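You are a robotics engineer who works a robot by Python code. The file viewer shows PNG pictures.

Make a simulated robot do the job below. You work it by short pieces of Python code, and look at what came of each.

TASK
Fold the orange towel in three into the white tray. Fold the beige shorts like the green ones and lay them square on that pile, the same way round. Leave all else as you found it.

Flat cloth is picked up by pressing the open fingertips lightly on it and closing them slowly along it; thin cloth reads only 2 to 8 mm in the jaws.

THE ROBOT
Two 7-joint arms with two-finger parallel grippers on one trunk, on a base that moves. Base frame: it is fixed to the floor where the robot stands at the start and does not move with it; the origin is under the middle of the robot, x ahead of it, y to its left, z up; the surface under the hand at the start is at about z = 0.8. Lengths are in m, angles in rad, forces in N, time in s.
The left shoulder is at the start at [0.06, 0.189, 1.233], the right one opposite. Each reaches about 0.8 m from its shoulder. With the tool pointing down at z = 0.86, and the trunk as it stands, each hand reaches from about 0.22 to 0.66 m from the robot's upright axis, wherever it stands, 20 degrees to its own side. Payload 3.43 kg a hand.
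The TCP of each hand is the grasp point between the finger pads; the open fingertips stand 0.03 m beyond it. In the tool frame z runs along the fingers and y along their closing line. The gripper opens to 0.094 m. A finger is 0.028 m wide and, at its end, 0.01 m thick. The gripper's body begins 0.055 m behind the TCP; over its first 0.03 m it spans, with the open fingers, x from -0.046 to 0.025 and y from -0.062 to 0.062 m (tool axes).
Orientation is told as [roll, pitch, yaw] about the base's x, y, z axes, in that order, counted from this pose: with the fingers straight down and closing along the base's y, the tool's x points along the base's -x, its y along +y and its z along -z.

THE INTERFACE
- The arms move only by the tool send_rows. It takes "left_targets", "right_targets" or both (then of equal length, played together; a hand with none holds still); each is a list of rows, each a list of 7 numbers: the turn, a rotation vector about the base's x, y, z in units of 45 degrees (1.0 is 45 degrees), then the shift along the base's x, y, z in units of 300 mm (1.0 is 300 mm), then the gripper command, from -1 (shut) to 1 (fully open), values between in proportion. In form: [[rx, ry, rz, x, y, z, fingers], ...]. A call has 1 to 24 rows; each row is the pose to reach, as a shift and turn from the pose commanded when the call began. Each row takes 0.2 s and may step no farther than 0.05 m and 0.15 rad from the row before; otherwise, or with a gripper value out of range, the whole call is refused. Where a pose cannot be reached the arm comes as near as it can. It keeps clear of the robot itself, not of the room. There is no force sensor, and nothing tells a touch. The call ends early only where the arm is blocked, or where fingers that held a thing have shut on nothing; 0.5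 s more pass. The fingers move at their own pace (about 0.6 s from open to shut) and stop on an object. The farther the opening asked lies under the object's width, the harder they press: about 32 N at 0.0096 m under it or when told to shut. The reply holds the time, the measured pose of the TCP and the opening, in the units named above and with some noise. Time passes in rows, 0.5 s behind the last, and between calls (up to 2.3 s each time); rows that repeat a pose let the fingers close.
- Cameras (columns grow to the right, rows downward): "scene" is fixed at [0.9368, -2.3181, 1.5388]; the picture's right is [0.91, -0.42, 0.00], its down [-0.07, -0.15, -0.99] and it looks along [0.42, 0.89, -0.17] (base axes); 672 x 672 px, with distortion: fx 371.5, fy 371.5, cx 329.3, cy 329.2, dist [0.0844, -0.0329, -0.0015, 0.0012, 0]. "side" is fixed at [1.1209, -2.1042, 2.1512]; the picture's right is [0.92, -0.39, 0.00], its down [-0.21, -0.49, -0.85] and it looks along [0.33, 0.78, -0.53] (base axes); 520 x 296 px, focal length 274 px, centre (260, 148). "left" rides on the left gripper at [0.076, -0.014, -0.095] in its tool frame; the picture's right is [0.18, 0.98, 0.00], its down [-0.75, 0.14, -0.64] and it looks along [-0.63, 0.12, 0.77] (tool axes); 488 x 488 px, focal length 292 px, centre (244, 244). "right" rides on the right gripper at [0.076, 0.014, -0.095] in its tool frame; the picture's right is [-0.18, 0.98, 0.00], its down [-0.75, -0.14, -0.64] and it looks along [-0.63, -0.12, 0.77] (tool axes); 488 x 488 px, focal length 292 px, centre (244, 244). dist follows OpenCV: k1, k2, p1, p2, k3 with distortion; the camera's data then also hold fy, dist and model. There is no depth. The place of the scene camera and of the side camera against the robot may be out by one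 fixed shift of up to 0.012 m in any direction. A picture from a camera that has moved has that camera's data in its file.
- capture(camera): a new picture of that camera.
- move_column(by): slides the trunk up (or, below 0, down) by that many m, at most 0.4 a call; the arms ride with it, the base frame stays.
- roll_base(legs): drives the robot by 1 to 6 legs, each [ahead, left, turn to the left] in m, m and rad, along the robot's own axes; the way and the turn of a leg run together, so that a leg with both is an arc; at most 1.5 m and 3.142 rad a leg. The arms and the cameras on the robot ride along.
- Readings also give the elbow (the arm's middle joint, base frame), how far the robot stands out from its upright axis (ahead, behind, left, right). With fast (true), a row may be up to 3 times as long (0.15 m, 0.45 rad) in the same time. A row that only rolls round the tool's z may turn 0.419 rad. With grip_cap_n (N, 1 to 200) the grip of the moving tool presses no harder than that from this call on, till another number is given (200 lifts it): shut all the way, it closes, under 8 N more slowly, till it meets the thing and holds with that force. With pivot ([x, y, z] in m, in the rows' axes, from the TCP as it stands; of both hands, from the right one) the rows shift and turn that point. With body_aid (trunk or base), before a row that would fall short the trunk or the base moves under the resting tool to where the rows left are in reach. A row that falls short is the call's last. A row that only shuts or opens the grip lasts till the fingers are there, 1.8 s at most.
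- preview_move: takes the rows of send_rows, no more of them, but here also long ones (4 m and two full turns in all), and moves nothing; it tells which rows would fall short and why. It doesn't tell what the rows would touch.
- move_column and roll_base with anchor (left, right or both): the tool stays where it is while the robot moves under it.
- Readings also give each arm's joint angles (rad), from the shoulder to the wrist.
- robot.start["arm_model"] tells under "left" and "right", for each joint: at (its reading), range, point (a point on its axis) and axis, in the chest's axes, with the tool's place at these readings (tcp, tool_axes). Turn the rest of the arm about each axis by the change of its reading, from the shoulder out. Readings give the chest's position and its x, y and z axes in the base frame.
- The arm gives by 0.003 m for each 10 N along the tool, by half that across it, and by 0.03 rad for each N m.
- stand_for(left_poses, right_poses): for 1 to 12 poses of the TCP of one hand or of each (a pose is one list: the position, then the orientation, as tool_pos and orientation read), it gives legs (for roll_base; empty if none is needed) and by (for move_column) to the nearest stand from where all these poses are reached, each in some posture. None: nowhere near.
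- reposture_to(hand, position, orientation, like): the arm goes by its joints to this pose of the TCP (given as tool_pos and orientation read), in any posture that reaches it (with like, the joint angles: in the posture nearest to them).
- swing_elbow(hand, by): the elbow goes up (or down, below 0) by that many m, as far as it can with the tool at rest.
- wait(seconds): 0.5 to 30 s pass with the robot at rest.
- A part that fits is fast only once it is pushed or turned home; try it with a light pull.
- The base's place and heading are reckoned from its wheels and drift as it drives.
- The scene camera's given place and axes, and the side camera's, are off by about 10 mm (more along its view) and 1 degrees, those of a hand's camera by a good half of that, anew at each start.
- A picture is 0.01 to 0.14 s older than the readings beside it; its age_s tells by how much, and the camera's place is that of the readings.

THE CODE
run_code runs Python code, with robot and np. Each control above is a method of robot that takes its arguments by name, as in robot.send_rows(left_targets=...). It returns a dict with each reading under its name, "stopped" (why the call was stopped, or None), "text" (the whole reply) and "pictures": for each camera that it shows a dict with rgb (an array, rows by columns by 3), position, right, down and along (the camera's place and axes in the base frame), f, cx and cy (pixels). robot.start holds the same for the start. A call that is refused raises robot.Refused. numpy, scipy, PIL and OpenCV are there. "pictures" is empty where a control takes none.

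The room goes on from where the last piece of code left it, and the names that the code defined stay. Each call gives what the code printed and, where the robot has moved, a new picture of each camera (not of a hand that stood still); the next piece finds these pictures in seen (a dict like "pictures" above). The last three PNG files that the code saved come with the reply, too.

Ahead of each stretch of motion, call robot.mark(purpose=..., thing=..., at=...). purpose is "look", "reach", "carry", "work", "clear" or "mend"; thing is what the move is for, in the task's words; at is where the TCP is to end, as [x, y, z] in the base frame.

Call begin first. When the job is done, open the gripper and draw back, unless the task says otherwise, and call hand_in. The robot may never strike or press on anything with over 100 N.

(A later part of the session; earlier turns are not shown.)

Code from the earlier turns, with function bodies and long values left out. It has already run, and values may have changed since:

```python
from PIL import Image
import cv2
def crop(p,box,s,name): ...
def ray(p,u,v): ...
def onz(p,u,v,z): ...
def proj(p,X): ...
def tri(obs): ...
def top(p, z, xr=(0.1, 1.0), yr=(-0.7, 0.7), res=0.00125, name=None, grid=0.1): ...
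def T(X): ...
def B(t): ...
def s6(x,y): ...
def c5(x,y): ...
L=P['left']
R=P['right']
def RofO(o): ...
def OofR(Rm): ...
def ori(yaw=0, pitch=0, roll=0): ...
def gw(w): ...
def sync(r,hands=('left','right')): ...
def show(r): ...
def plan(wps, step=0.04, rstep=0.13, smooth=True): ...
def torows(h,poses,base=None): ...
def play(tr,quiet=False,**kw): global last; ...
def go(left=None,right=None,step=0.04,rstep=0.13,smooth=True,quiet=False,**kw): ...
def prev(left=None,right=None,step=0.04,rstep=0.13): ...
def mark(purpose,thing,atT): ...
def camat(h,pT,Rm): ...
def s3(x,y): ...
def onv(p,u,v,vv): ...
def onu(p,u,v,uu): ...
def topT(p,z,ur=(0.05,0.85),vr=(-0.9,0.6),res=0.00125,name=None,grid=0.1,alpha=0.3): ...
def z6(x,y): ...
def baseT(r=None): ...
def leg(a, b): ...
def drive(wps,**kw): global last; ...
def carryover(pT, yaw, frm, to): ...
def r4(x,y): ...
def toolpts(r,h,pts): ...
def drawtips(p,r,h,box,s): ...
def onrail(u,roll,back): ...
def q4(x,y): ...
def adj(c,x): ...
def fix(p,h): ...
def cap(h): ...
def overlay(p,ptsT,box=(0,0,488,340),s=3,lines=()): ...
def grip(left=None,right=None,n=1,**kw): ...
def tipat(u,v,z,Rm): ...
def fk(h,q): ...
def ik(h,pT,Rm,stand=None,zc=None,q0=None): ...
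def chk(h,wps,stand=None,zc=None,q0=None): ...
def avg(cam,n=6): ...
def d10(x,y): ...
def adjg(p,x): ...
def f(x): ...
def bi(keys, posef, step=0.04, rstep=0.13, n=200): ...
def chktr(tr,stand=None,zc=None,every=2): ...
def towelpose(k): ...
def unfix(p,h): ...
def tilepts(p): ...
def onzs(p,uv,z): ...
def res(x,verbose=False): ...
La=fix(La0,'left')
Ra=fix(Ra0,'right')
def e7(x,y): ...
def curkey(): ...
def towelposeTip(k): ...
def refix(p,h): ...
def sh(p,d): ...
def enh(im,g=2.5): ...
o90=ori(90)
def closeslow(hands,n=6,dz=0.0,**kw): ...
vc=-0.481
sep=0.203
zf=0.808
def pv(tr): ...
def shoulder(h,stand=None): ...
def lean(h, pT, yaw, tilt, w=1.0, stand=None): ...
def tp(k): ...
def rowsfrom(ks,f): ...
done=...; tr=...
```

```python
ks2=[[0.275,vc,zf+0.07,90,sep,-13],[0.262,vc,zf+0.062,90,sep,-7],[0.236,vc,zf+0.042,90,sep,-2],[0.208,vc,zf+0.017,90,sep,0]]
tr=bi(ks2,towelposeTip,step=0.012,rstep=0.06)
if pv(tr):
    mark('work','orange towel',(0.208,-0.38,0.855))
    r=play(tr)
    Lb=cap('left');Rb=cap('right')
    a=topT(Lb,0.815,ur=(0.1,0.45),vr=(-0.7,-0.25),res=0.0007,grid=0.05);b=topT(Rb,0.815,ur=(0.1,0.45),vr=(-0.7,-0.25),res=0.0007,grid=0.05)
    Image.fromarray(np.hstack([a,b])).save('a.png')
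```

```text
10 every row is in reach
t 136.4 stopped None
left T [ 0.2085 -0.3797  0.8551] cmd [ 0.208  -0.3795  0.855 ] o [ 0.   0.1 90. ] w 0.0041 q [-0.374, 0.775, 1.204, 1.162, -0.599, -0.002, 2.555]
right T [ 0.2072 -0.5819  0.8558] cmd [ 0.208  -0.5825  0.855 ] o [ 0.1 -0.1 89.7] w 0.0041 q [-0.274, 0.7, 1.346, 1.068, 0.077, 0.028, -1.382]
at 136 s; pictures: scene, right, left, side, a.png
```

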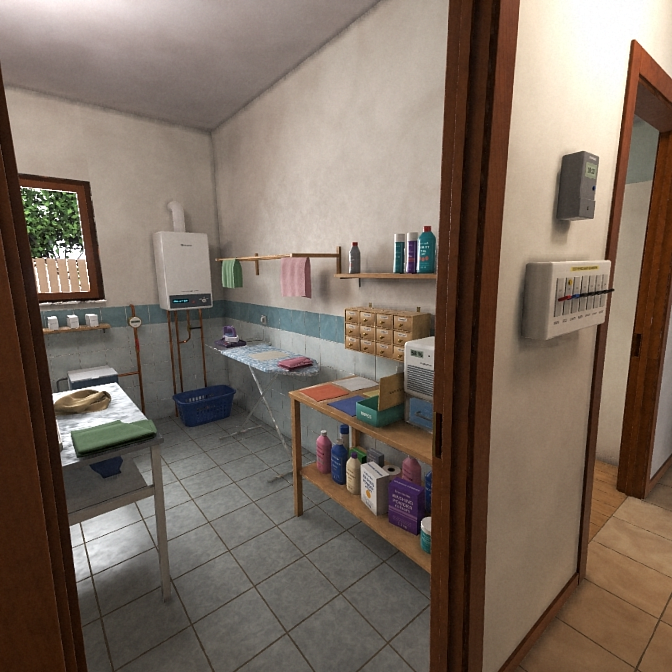

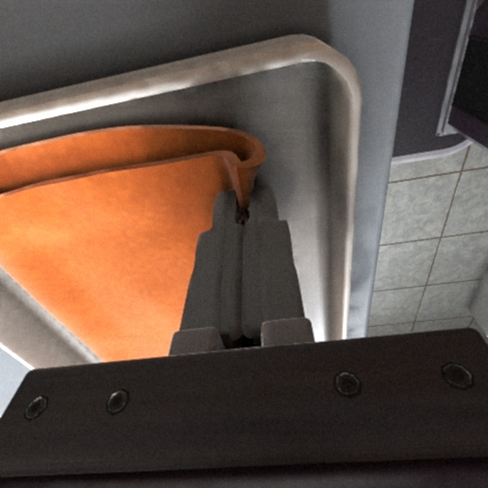

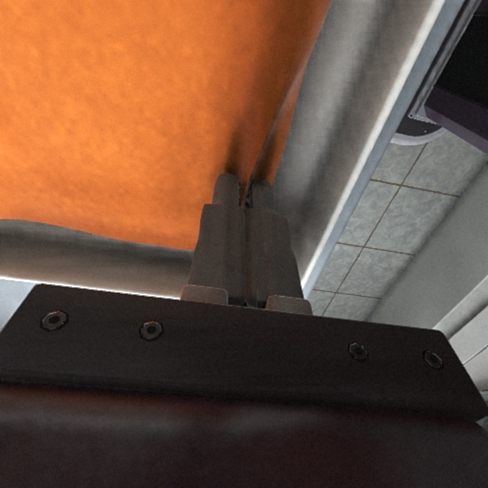

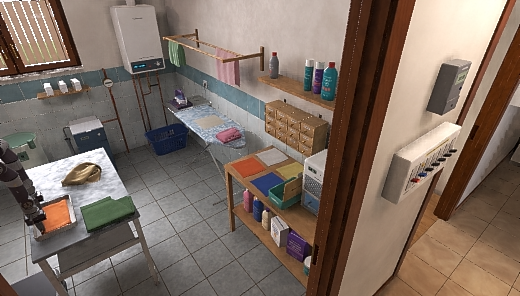

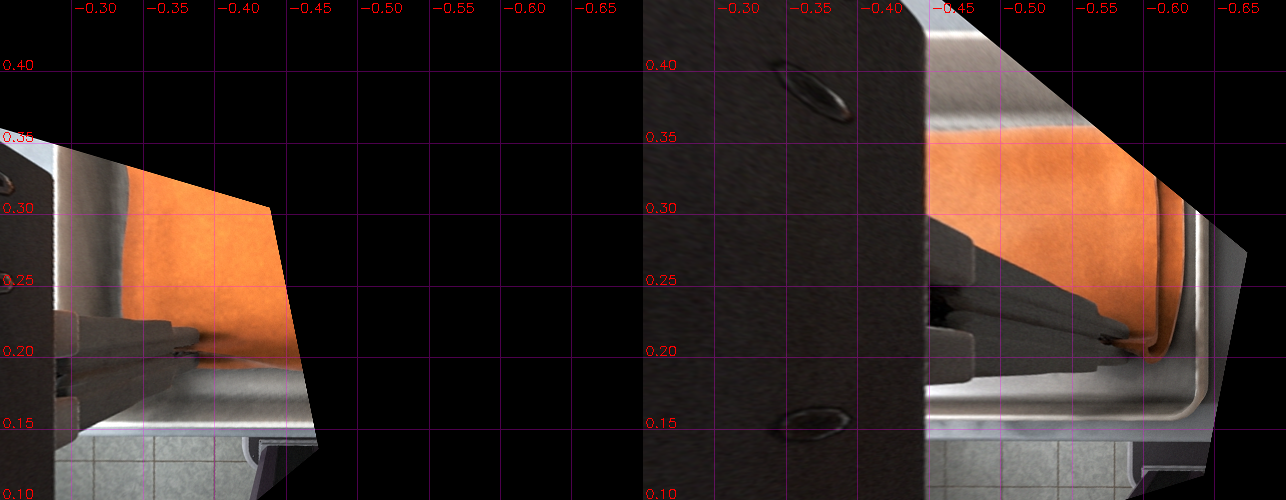

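```python
mark('clear','orange towel',(0.30,-0.38,1.03))
r=grip(gw(0.026),gw(0.026),quiet=True)
wl=[((0.206,-0.3795,0.885),o90),((0.24,-0.38,0.96),o90,gw(0.05)),((0.29,-0.38,1.03),o90,gw(0.07))]
wr=[((0.206,-0.5825,0.885),o90),((0.24,-0.585,0.96),o90,gw(0.05)),((0.29,-0.60,1.03),o90,gw(0.07))]
tr=plan({'left':wl,'right':wr},step=[0.015,0.03,0.035])
if pv(tr):
    r=play(tr)
    Lb=cap('left');Rb=cap('right')
    a=topT(Lb,0.817,ur=(0.1,0.45),vr=(-0.7,-0.25),res=0.0007,grid=0.05);b=topT(Rb,0.817,ur=(0.1,0.45),vr=(-0.7,-0.25),res=0.0007,grid=0.05)
    Image.fromarray(np.hstack([a,b])).save('a.png')
    Image.fromarray(overlay(Rb,[],box=(80,0,440,280),s=3)).save('b.png')
```

```text
8 every row is in reach
t 144.1 stopped None
left T [ 0.2895 -0.3803  1.0297] cmd [ 0.29 -0.38  1.03] o [-0.1 -0.1 90. ] w 0.0696 q [-0.291, 0.976, -0.22, 2.183, -0.016, 0.201, 1.89]
right T [ 0.2887 -0.5992  1.0306] cmd [ 0.29 -0.6   1.03] o [ 0.  -0.1 89.9] w 0.0702 q [-0.166, 0.241, 1.114, 1.351, 0.003, 0.435, -1.417]
at 144 s; pictures: scene, right, left, side, a.png, b.png
```

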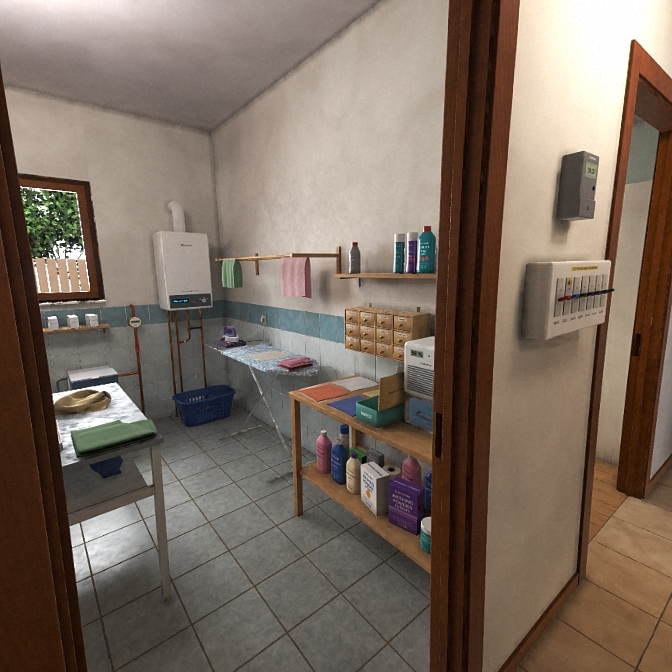

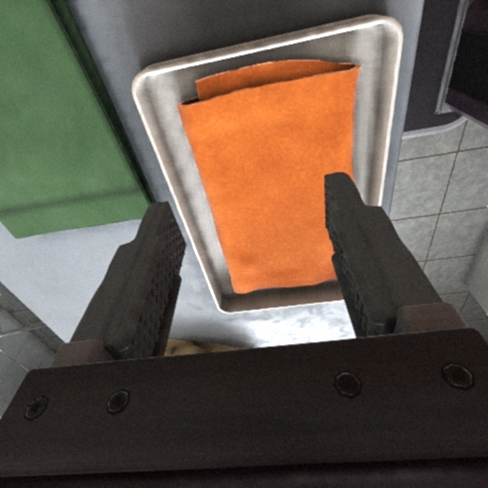

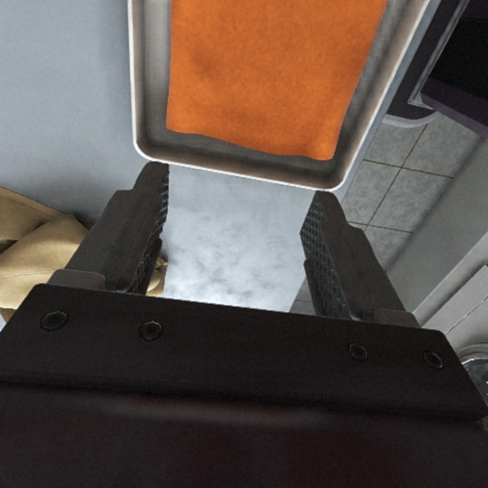

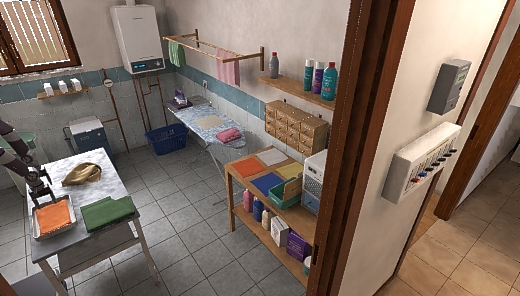

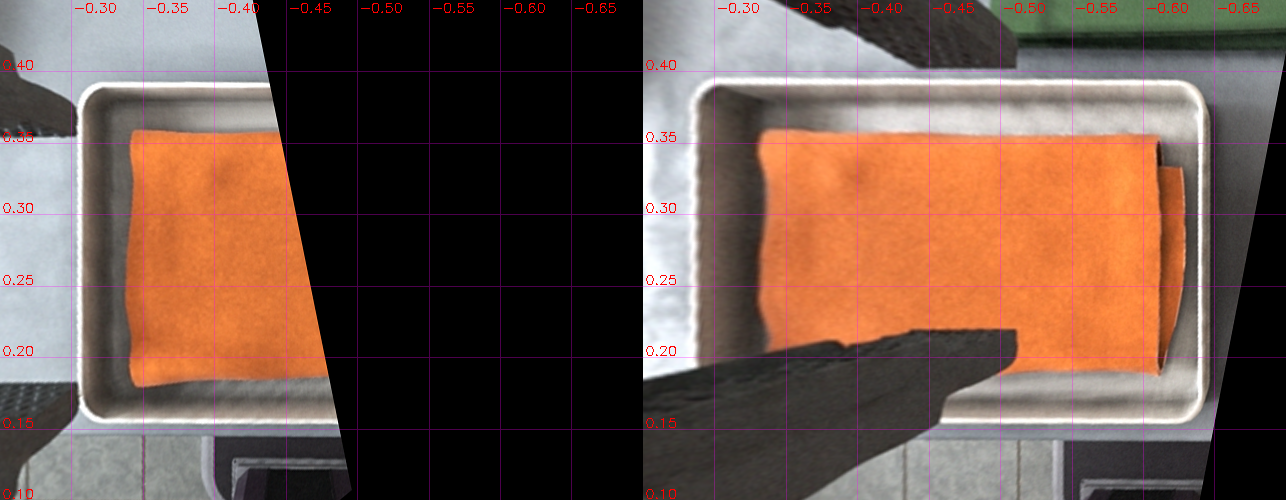

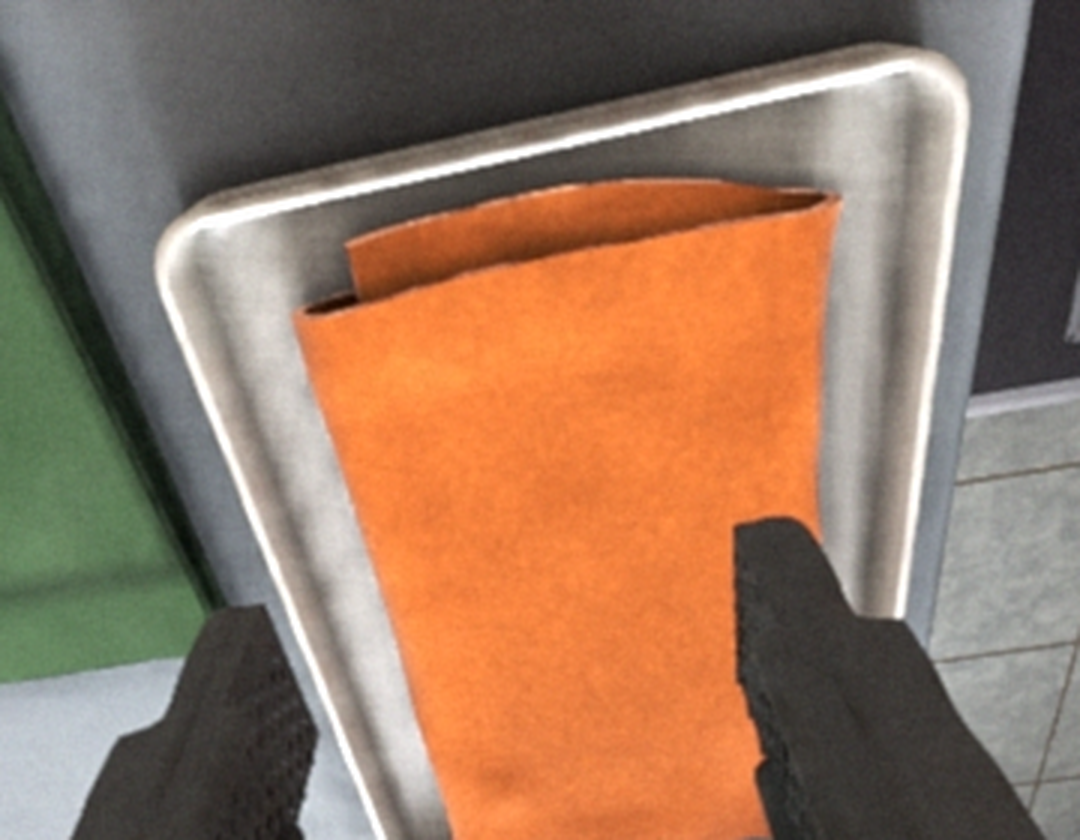

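```python
mark('look','green shorts',(0.46,-0.62,1.05))
tr=plan({'left':[((0.41,-0.2,1.06),ori(35),1)],'right':[((0.46,-0.62,1.05),ori(8),1)]},step=0.03)
if pv(tr):
    r=play(tr)
    G1=fix(avg('right',5),'right');B1=fix(avg('left',5),'left')
    def gam(im,g=0.7): return (255*(im/255.)**g).astype(np.uint8)
    Image.fromarray(gam(overlay(G1,[],box=(0,0,488,340),s=3))).save('a.png')
    Image.fromarray(overlay(B1,[],box=(0,0,488,340),s=3)).save('b.png')
```

```text
12 every row is in reach
t 147.1 stopped None
left T [ 0.41   -0.1999  1.06  ] cmd [ 0.41 -0.2   1.06] o [ 0.2 -0.1 34.9] w 0.0916 q [0.171, 1.105, -0.297, 1.726, -0.007, 0.604, 0.454]
right T [ 0.4587 -0.6186  1.0503] cmd [ 0.46 -0.62  1.05] o [-0.1 -0.2  7.8] w 0.0916 q [-0.077, 0.836, 0.639, 0.778, -0.002, 0.885, -0.07]
at 147 s; pictures: scene, right, left, side, a.png, b.png
```

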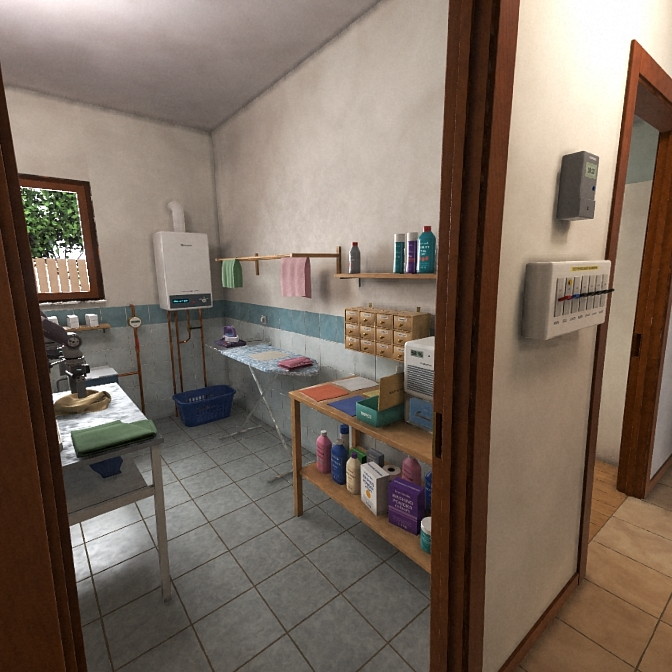

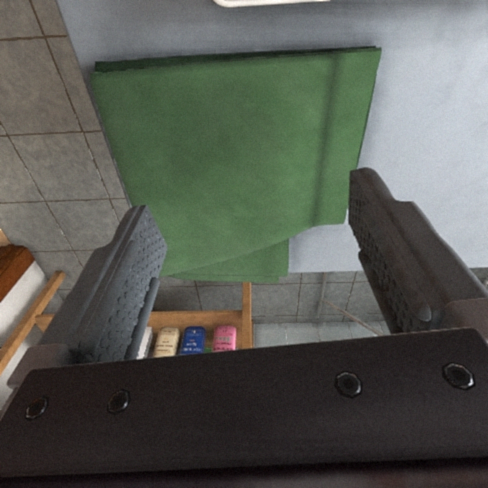

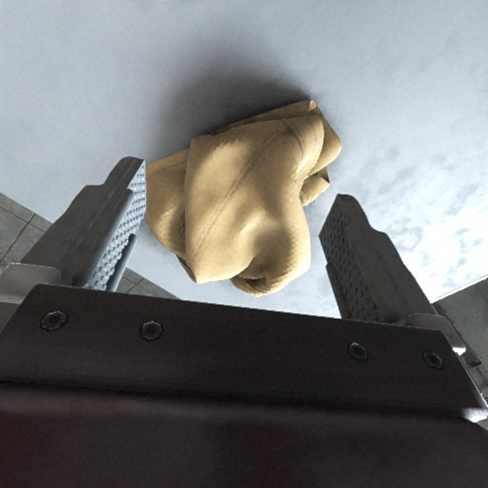

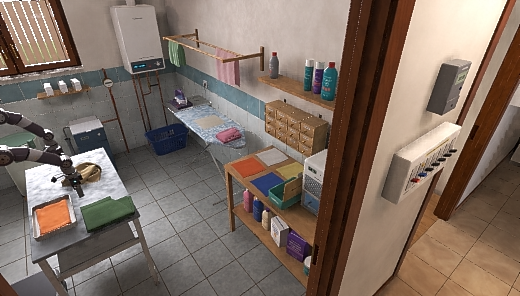

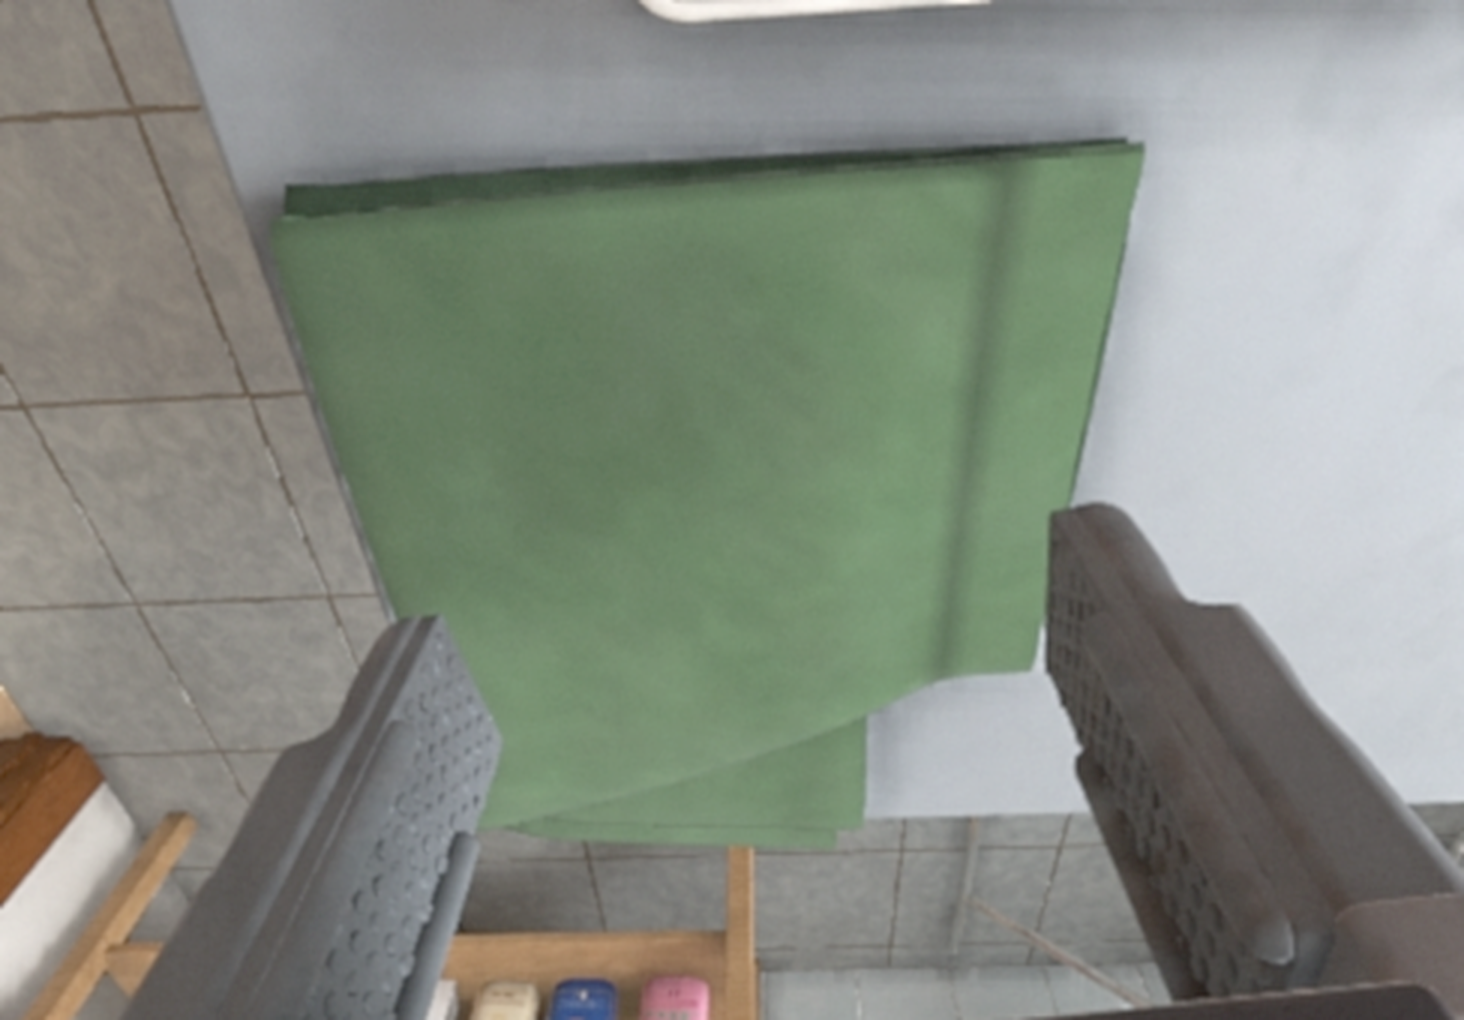

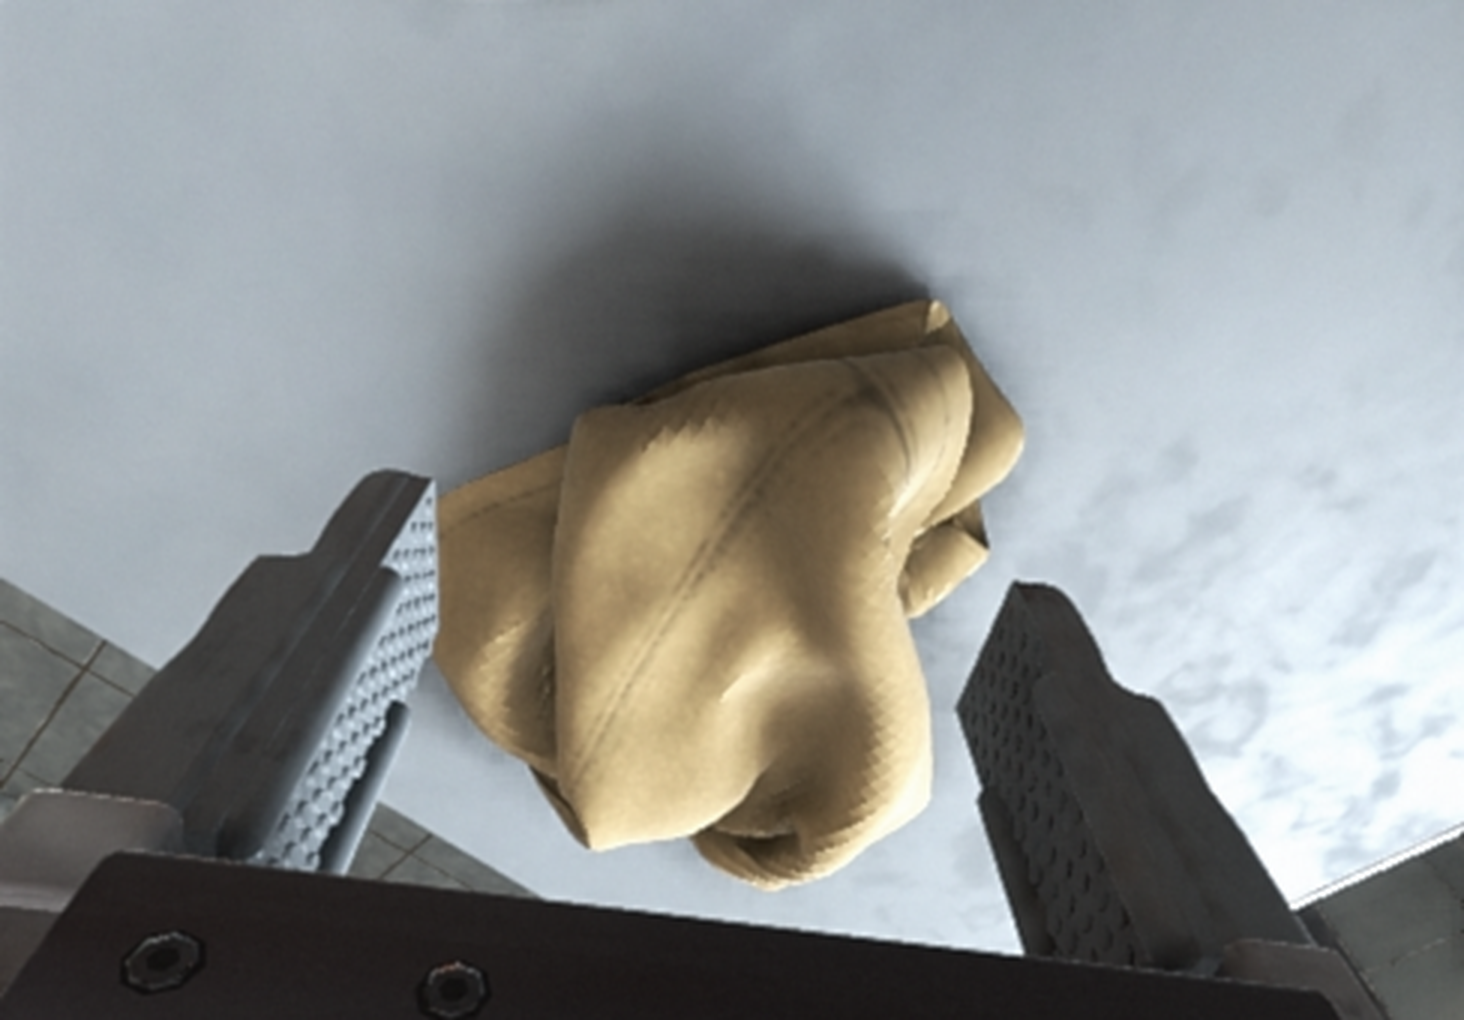

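```python
def g3(x,y): return (x/3-0.5,y/3-0.5)
print('waist near',T(tri([(G1,*g3(1143,146)),(Ra,165,132)])[0]).round(3),tri([(G1,*g3(1143,146)),(Ra,165,132)])[1])
print('waist far',T(tri([(G1,*g3(1033,668)),(Ra,65,153)])[0]).round(3),tri([(G1,*g3(1033,668)),(Ra,65,153)])[1])
im=topT(G1,0.828,ur=(0.38,0.78),vr=(-0.82,-0.44),res=0.0004,grid=0)
g=im.astype(np.float32)[...,1];g=cv2.GaussianBlur(g,(0,0),2);e=np.clip(128+7*(g-cv2.GaussianBlur(g,(0,0),40)),0,255).astype(np.uint8)
Image.fromarray(np.hstack([gam(topT(G1,0.828,ur=(0.38,0.78),vr=(-0.82,-0.44),res=0.0004,grid=0.05)),np.dstack([e]*3)])).save('a.png')
SC=avg('scene',8)
a=gam(overlay(SC,[],box=(62,410,166,465),s=14),0.6)
Image.fromarray(a).save('b.png')
```

```text
waist near [ 0.423 -0.498  0.819] [array([0., 0.]), array([ 0. , -0.1])]
waist far [ 0.611 -0.5    0.824] [array([ 0.1, -0.6]), array([-0.5,  0. ])]
at 147 s; pictures: a.png, b.png
```

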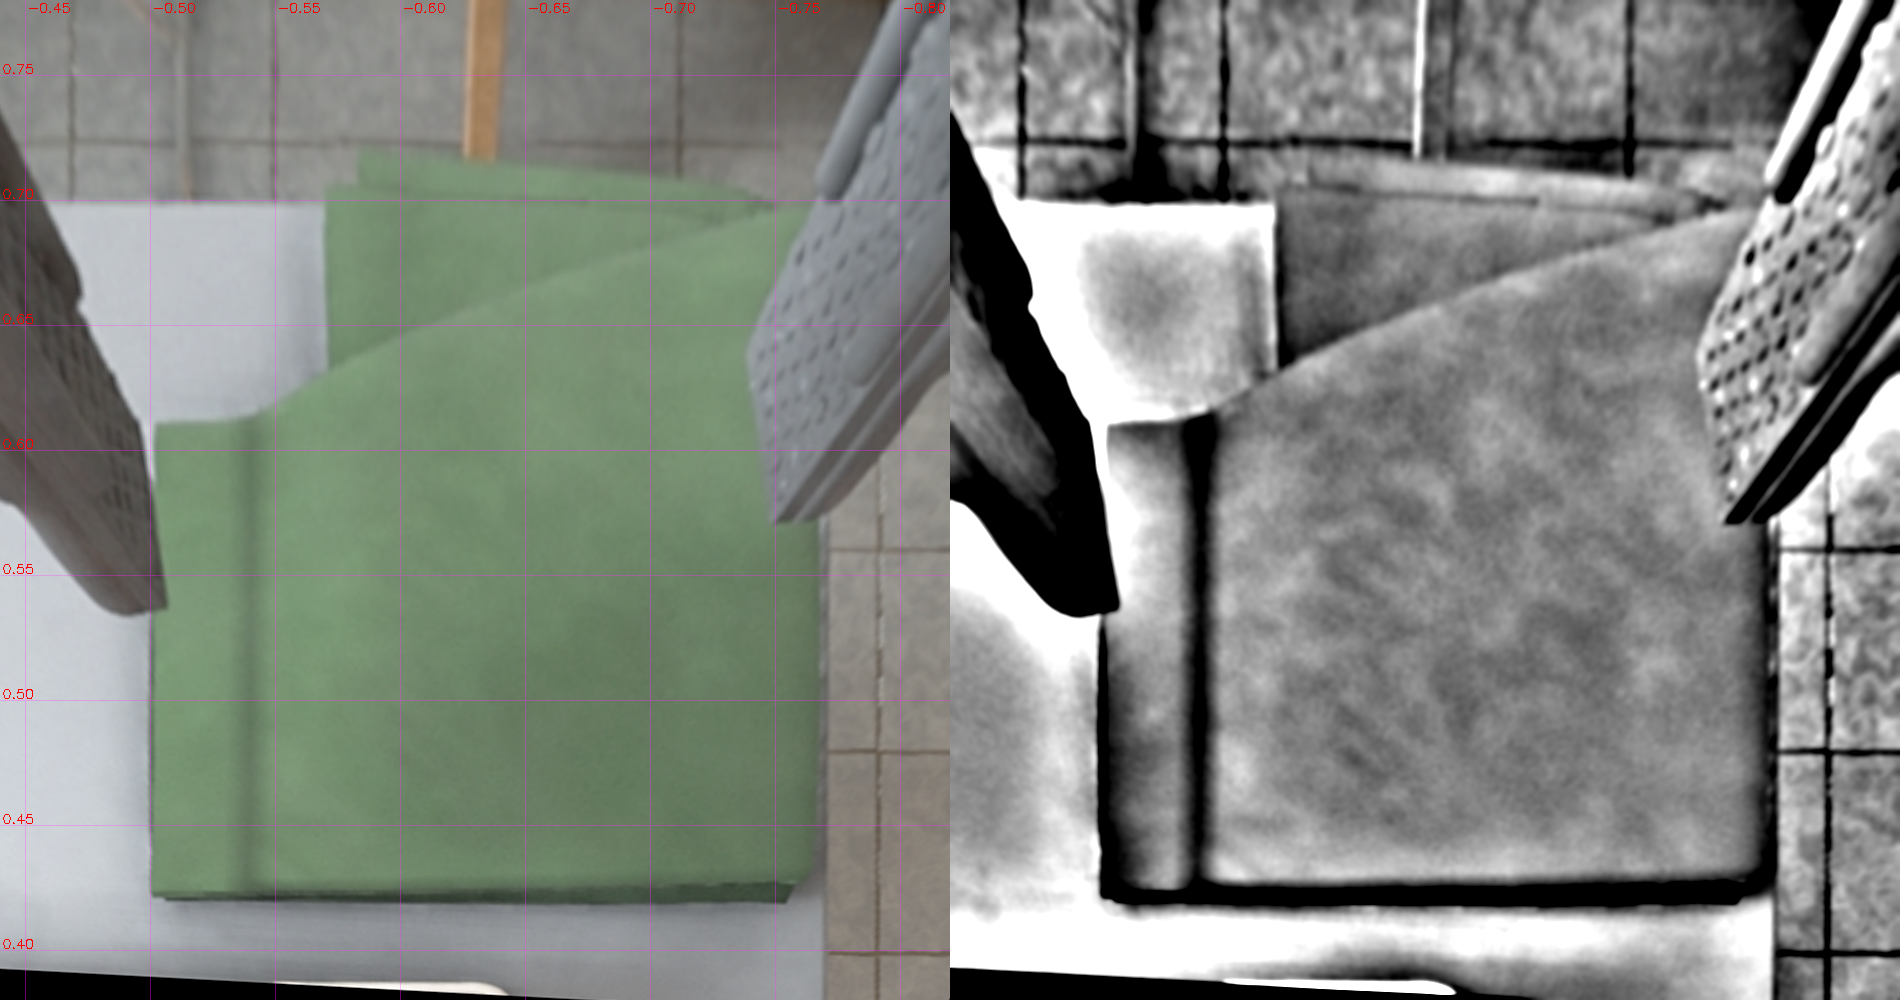

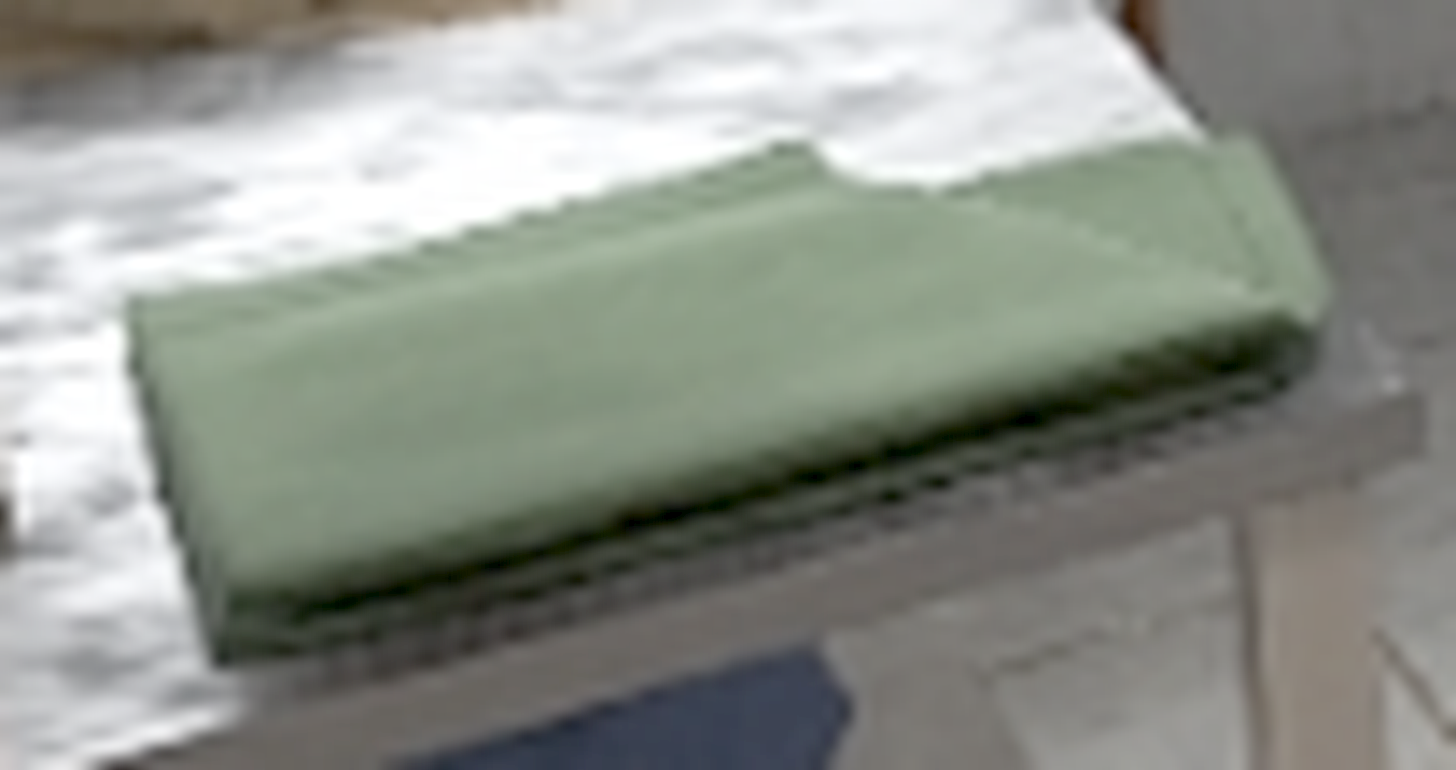

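```python
GREEN=dict(waist_near=(0.423,-0.498),waist_far=(0.611,-0.500),fold_v=-0.765,hem_v=-0.571,far_u=0.71,top_z=0.824)
a=gam(overlay(R,[],box=(270,100,488,330),s=4),0.8);b=overlay(L,[],box=(0,0,250,230),s=4)
Image.fromarray(np.hstack([a,b])).save('a.png')
a=overlay(B1,[],box=(140,90,350,300),s=4);b=gam(overlay(La,[],box=(15,105,190,263),s=5),0.8)
H=max(a.shape[0],b.shape[0]);pad=lambda x:np.pad(x,((0,H-x.shape[0]),(0,0),(0,0)))
Image.fromarray(np.hstack([pad(a),pad(b)])).save('b.png')
```

```text
at 147 s; pictures: a.png, b.png
```

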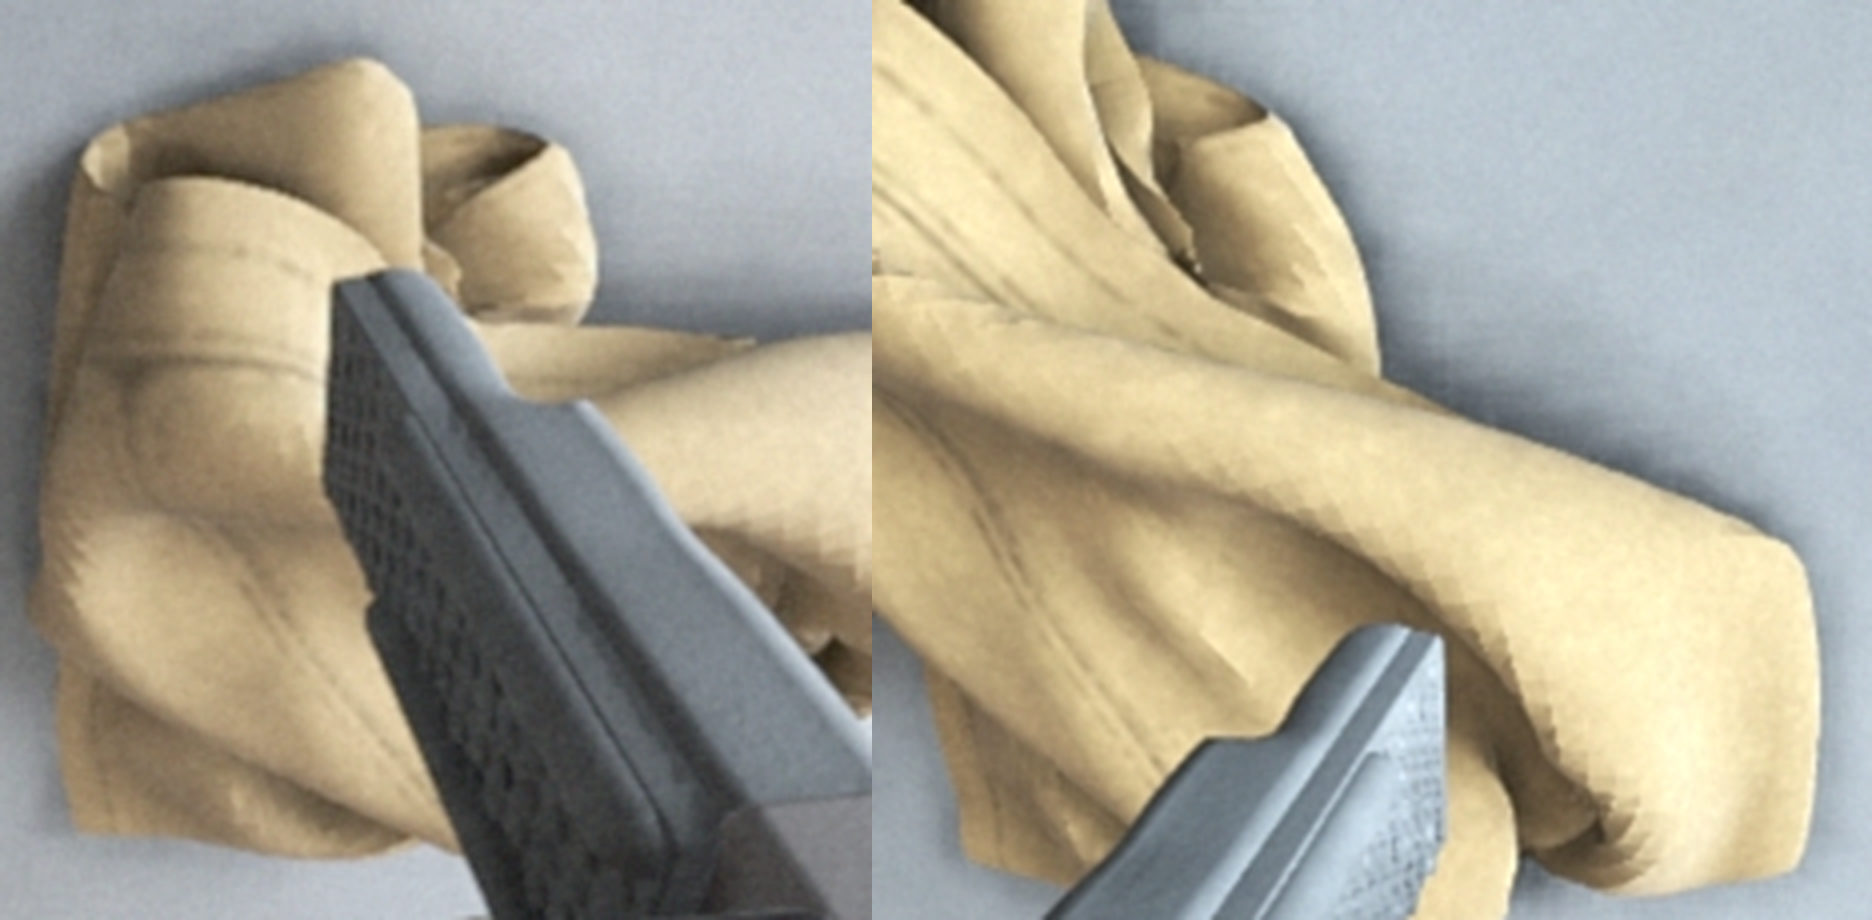

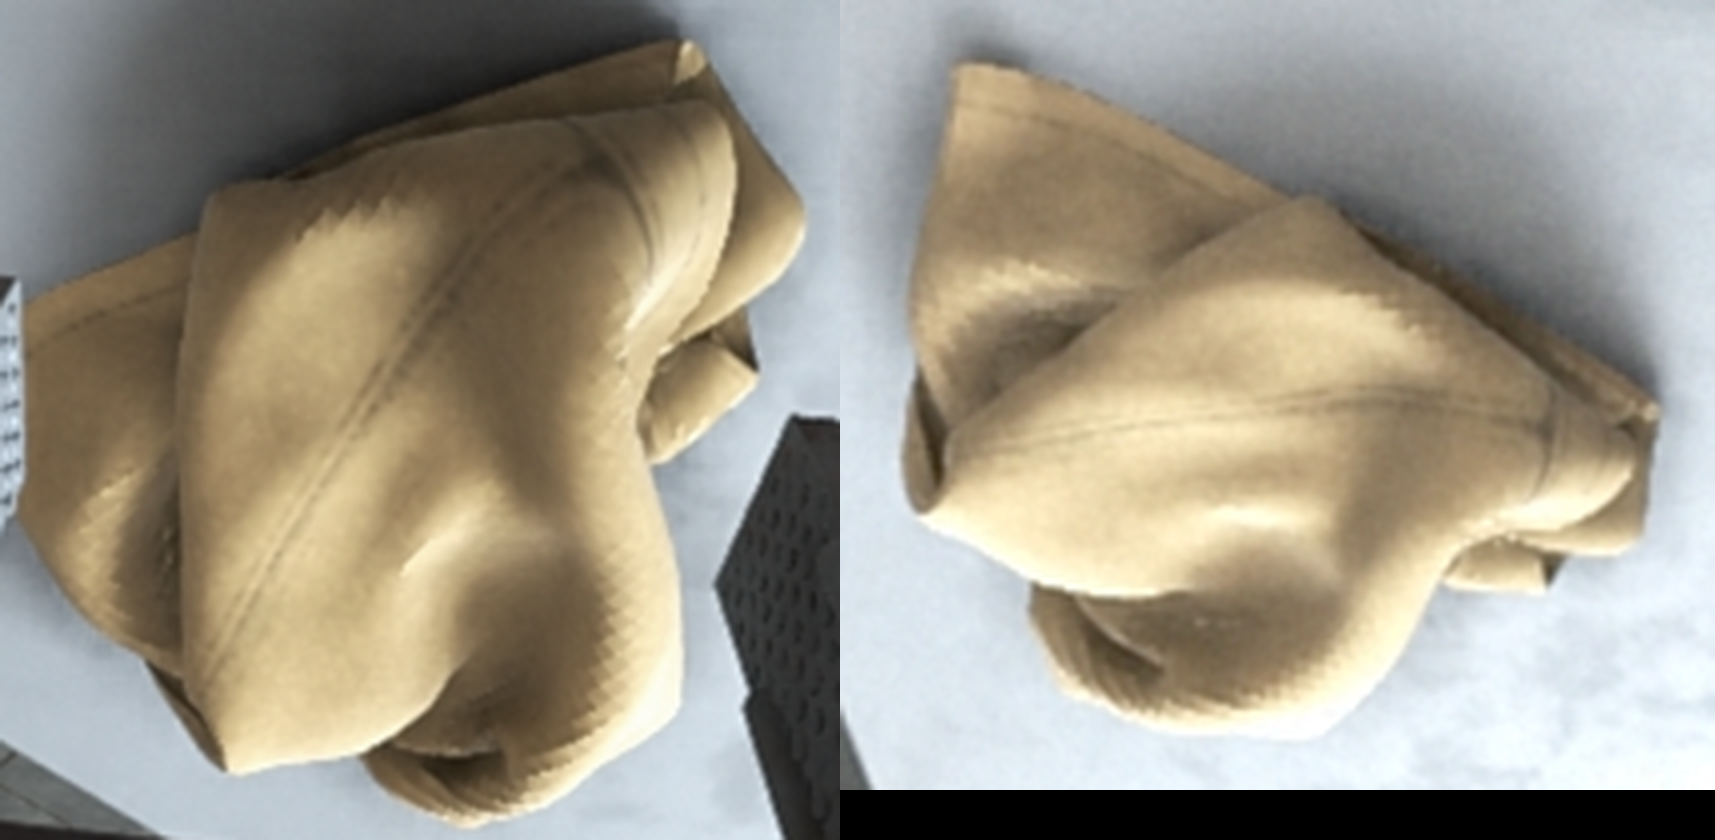

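```python
mark('reach','beige shorts',(0.42,0.02,0.98))
r=drive([(0.0,-0.06,0)])
tr=plan({'left':[((0.43,0.04,0.98),ori(-50),gw(0.07))],'right':[((0.36,-0.24,1.0),ori(35),1)]},step=0.03)
if pv(tr):
    r=play(tr)
    B2=fix(avg('left',4),'left');B3=fix(avg('right',4),'right')
    Image.fromarray(gam(overlay(B2,[],box=(0,0,488,340),s=3),0.85)).save('a.png')
    Image.fromarray(gam(overlay(B3,[],box=(100,40,420,340),s=3),0.85)).save('b.png')
```

```text
base [-0.003 -0.057  0.139] None
t 150.2 stopped None
left T [0.5179 0.2161 1.0592] cmd [0.5179 0.2161 1.0592] o [ 0.1  0.  35.8] w 0.0916 q [0.175, 1.105, -0.297, 1.724, -0.003, 0.607, 0.452]
right T [ 0.5725 -0.2028  1.0501] cmd [ 0.5725 -0.2028  1.0501] o [-0.1 -0.1  8.7] w 0.0916 q [-0.077, 0.836, 0.637, 0.778, -0.002, 0.885, -0.07]
12 every row is in reach
t 153.2 stopped None
left T [0.4296 0.0382 0.9804] cmd [0.43 0.04 0.98] o [  0.1   0.  -49.9] w 0.0716 q [-0.255, 1.098, -0.115, 1.955, -0.009, 0.199, -0.609]
right T [ 0.3598 -0.2421  0.9999] cmd [ 0.36 -0.24  1.  ] o [ 0.  -0.3 34.7] w 0.0916 q [-0.005, 0.271, 1.107, 1.545, 0.01, 0.213, -0.609]
at 153 s; pictures: scene, right, left, side, a.png, b.png
```

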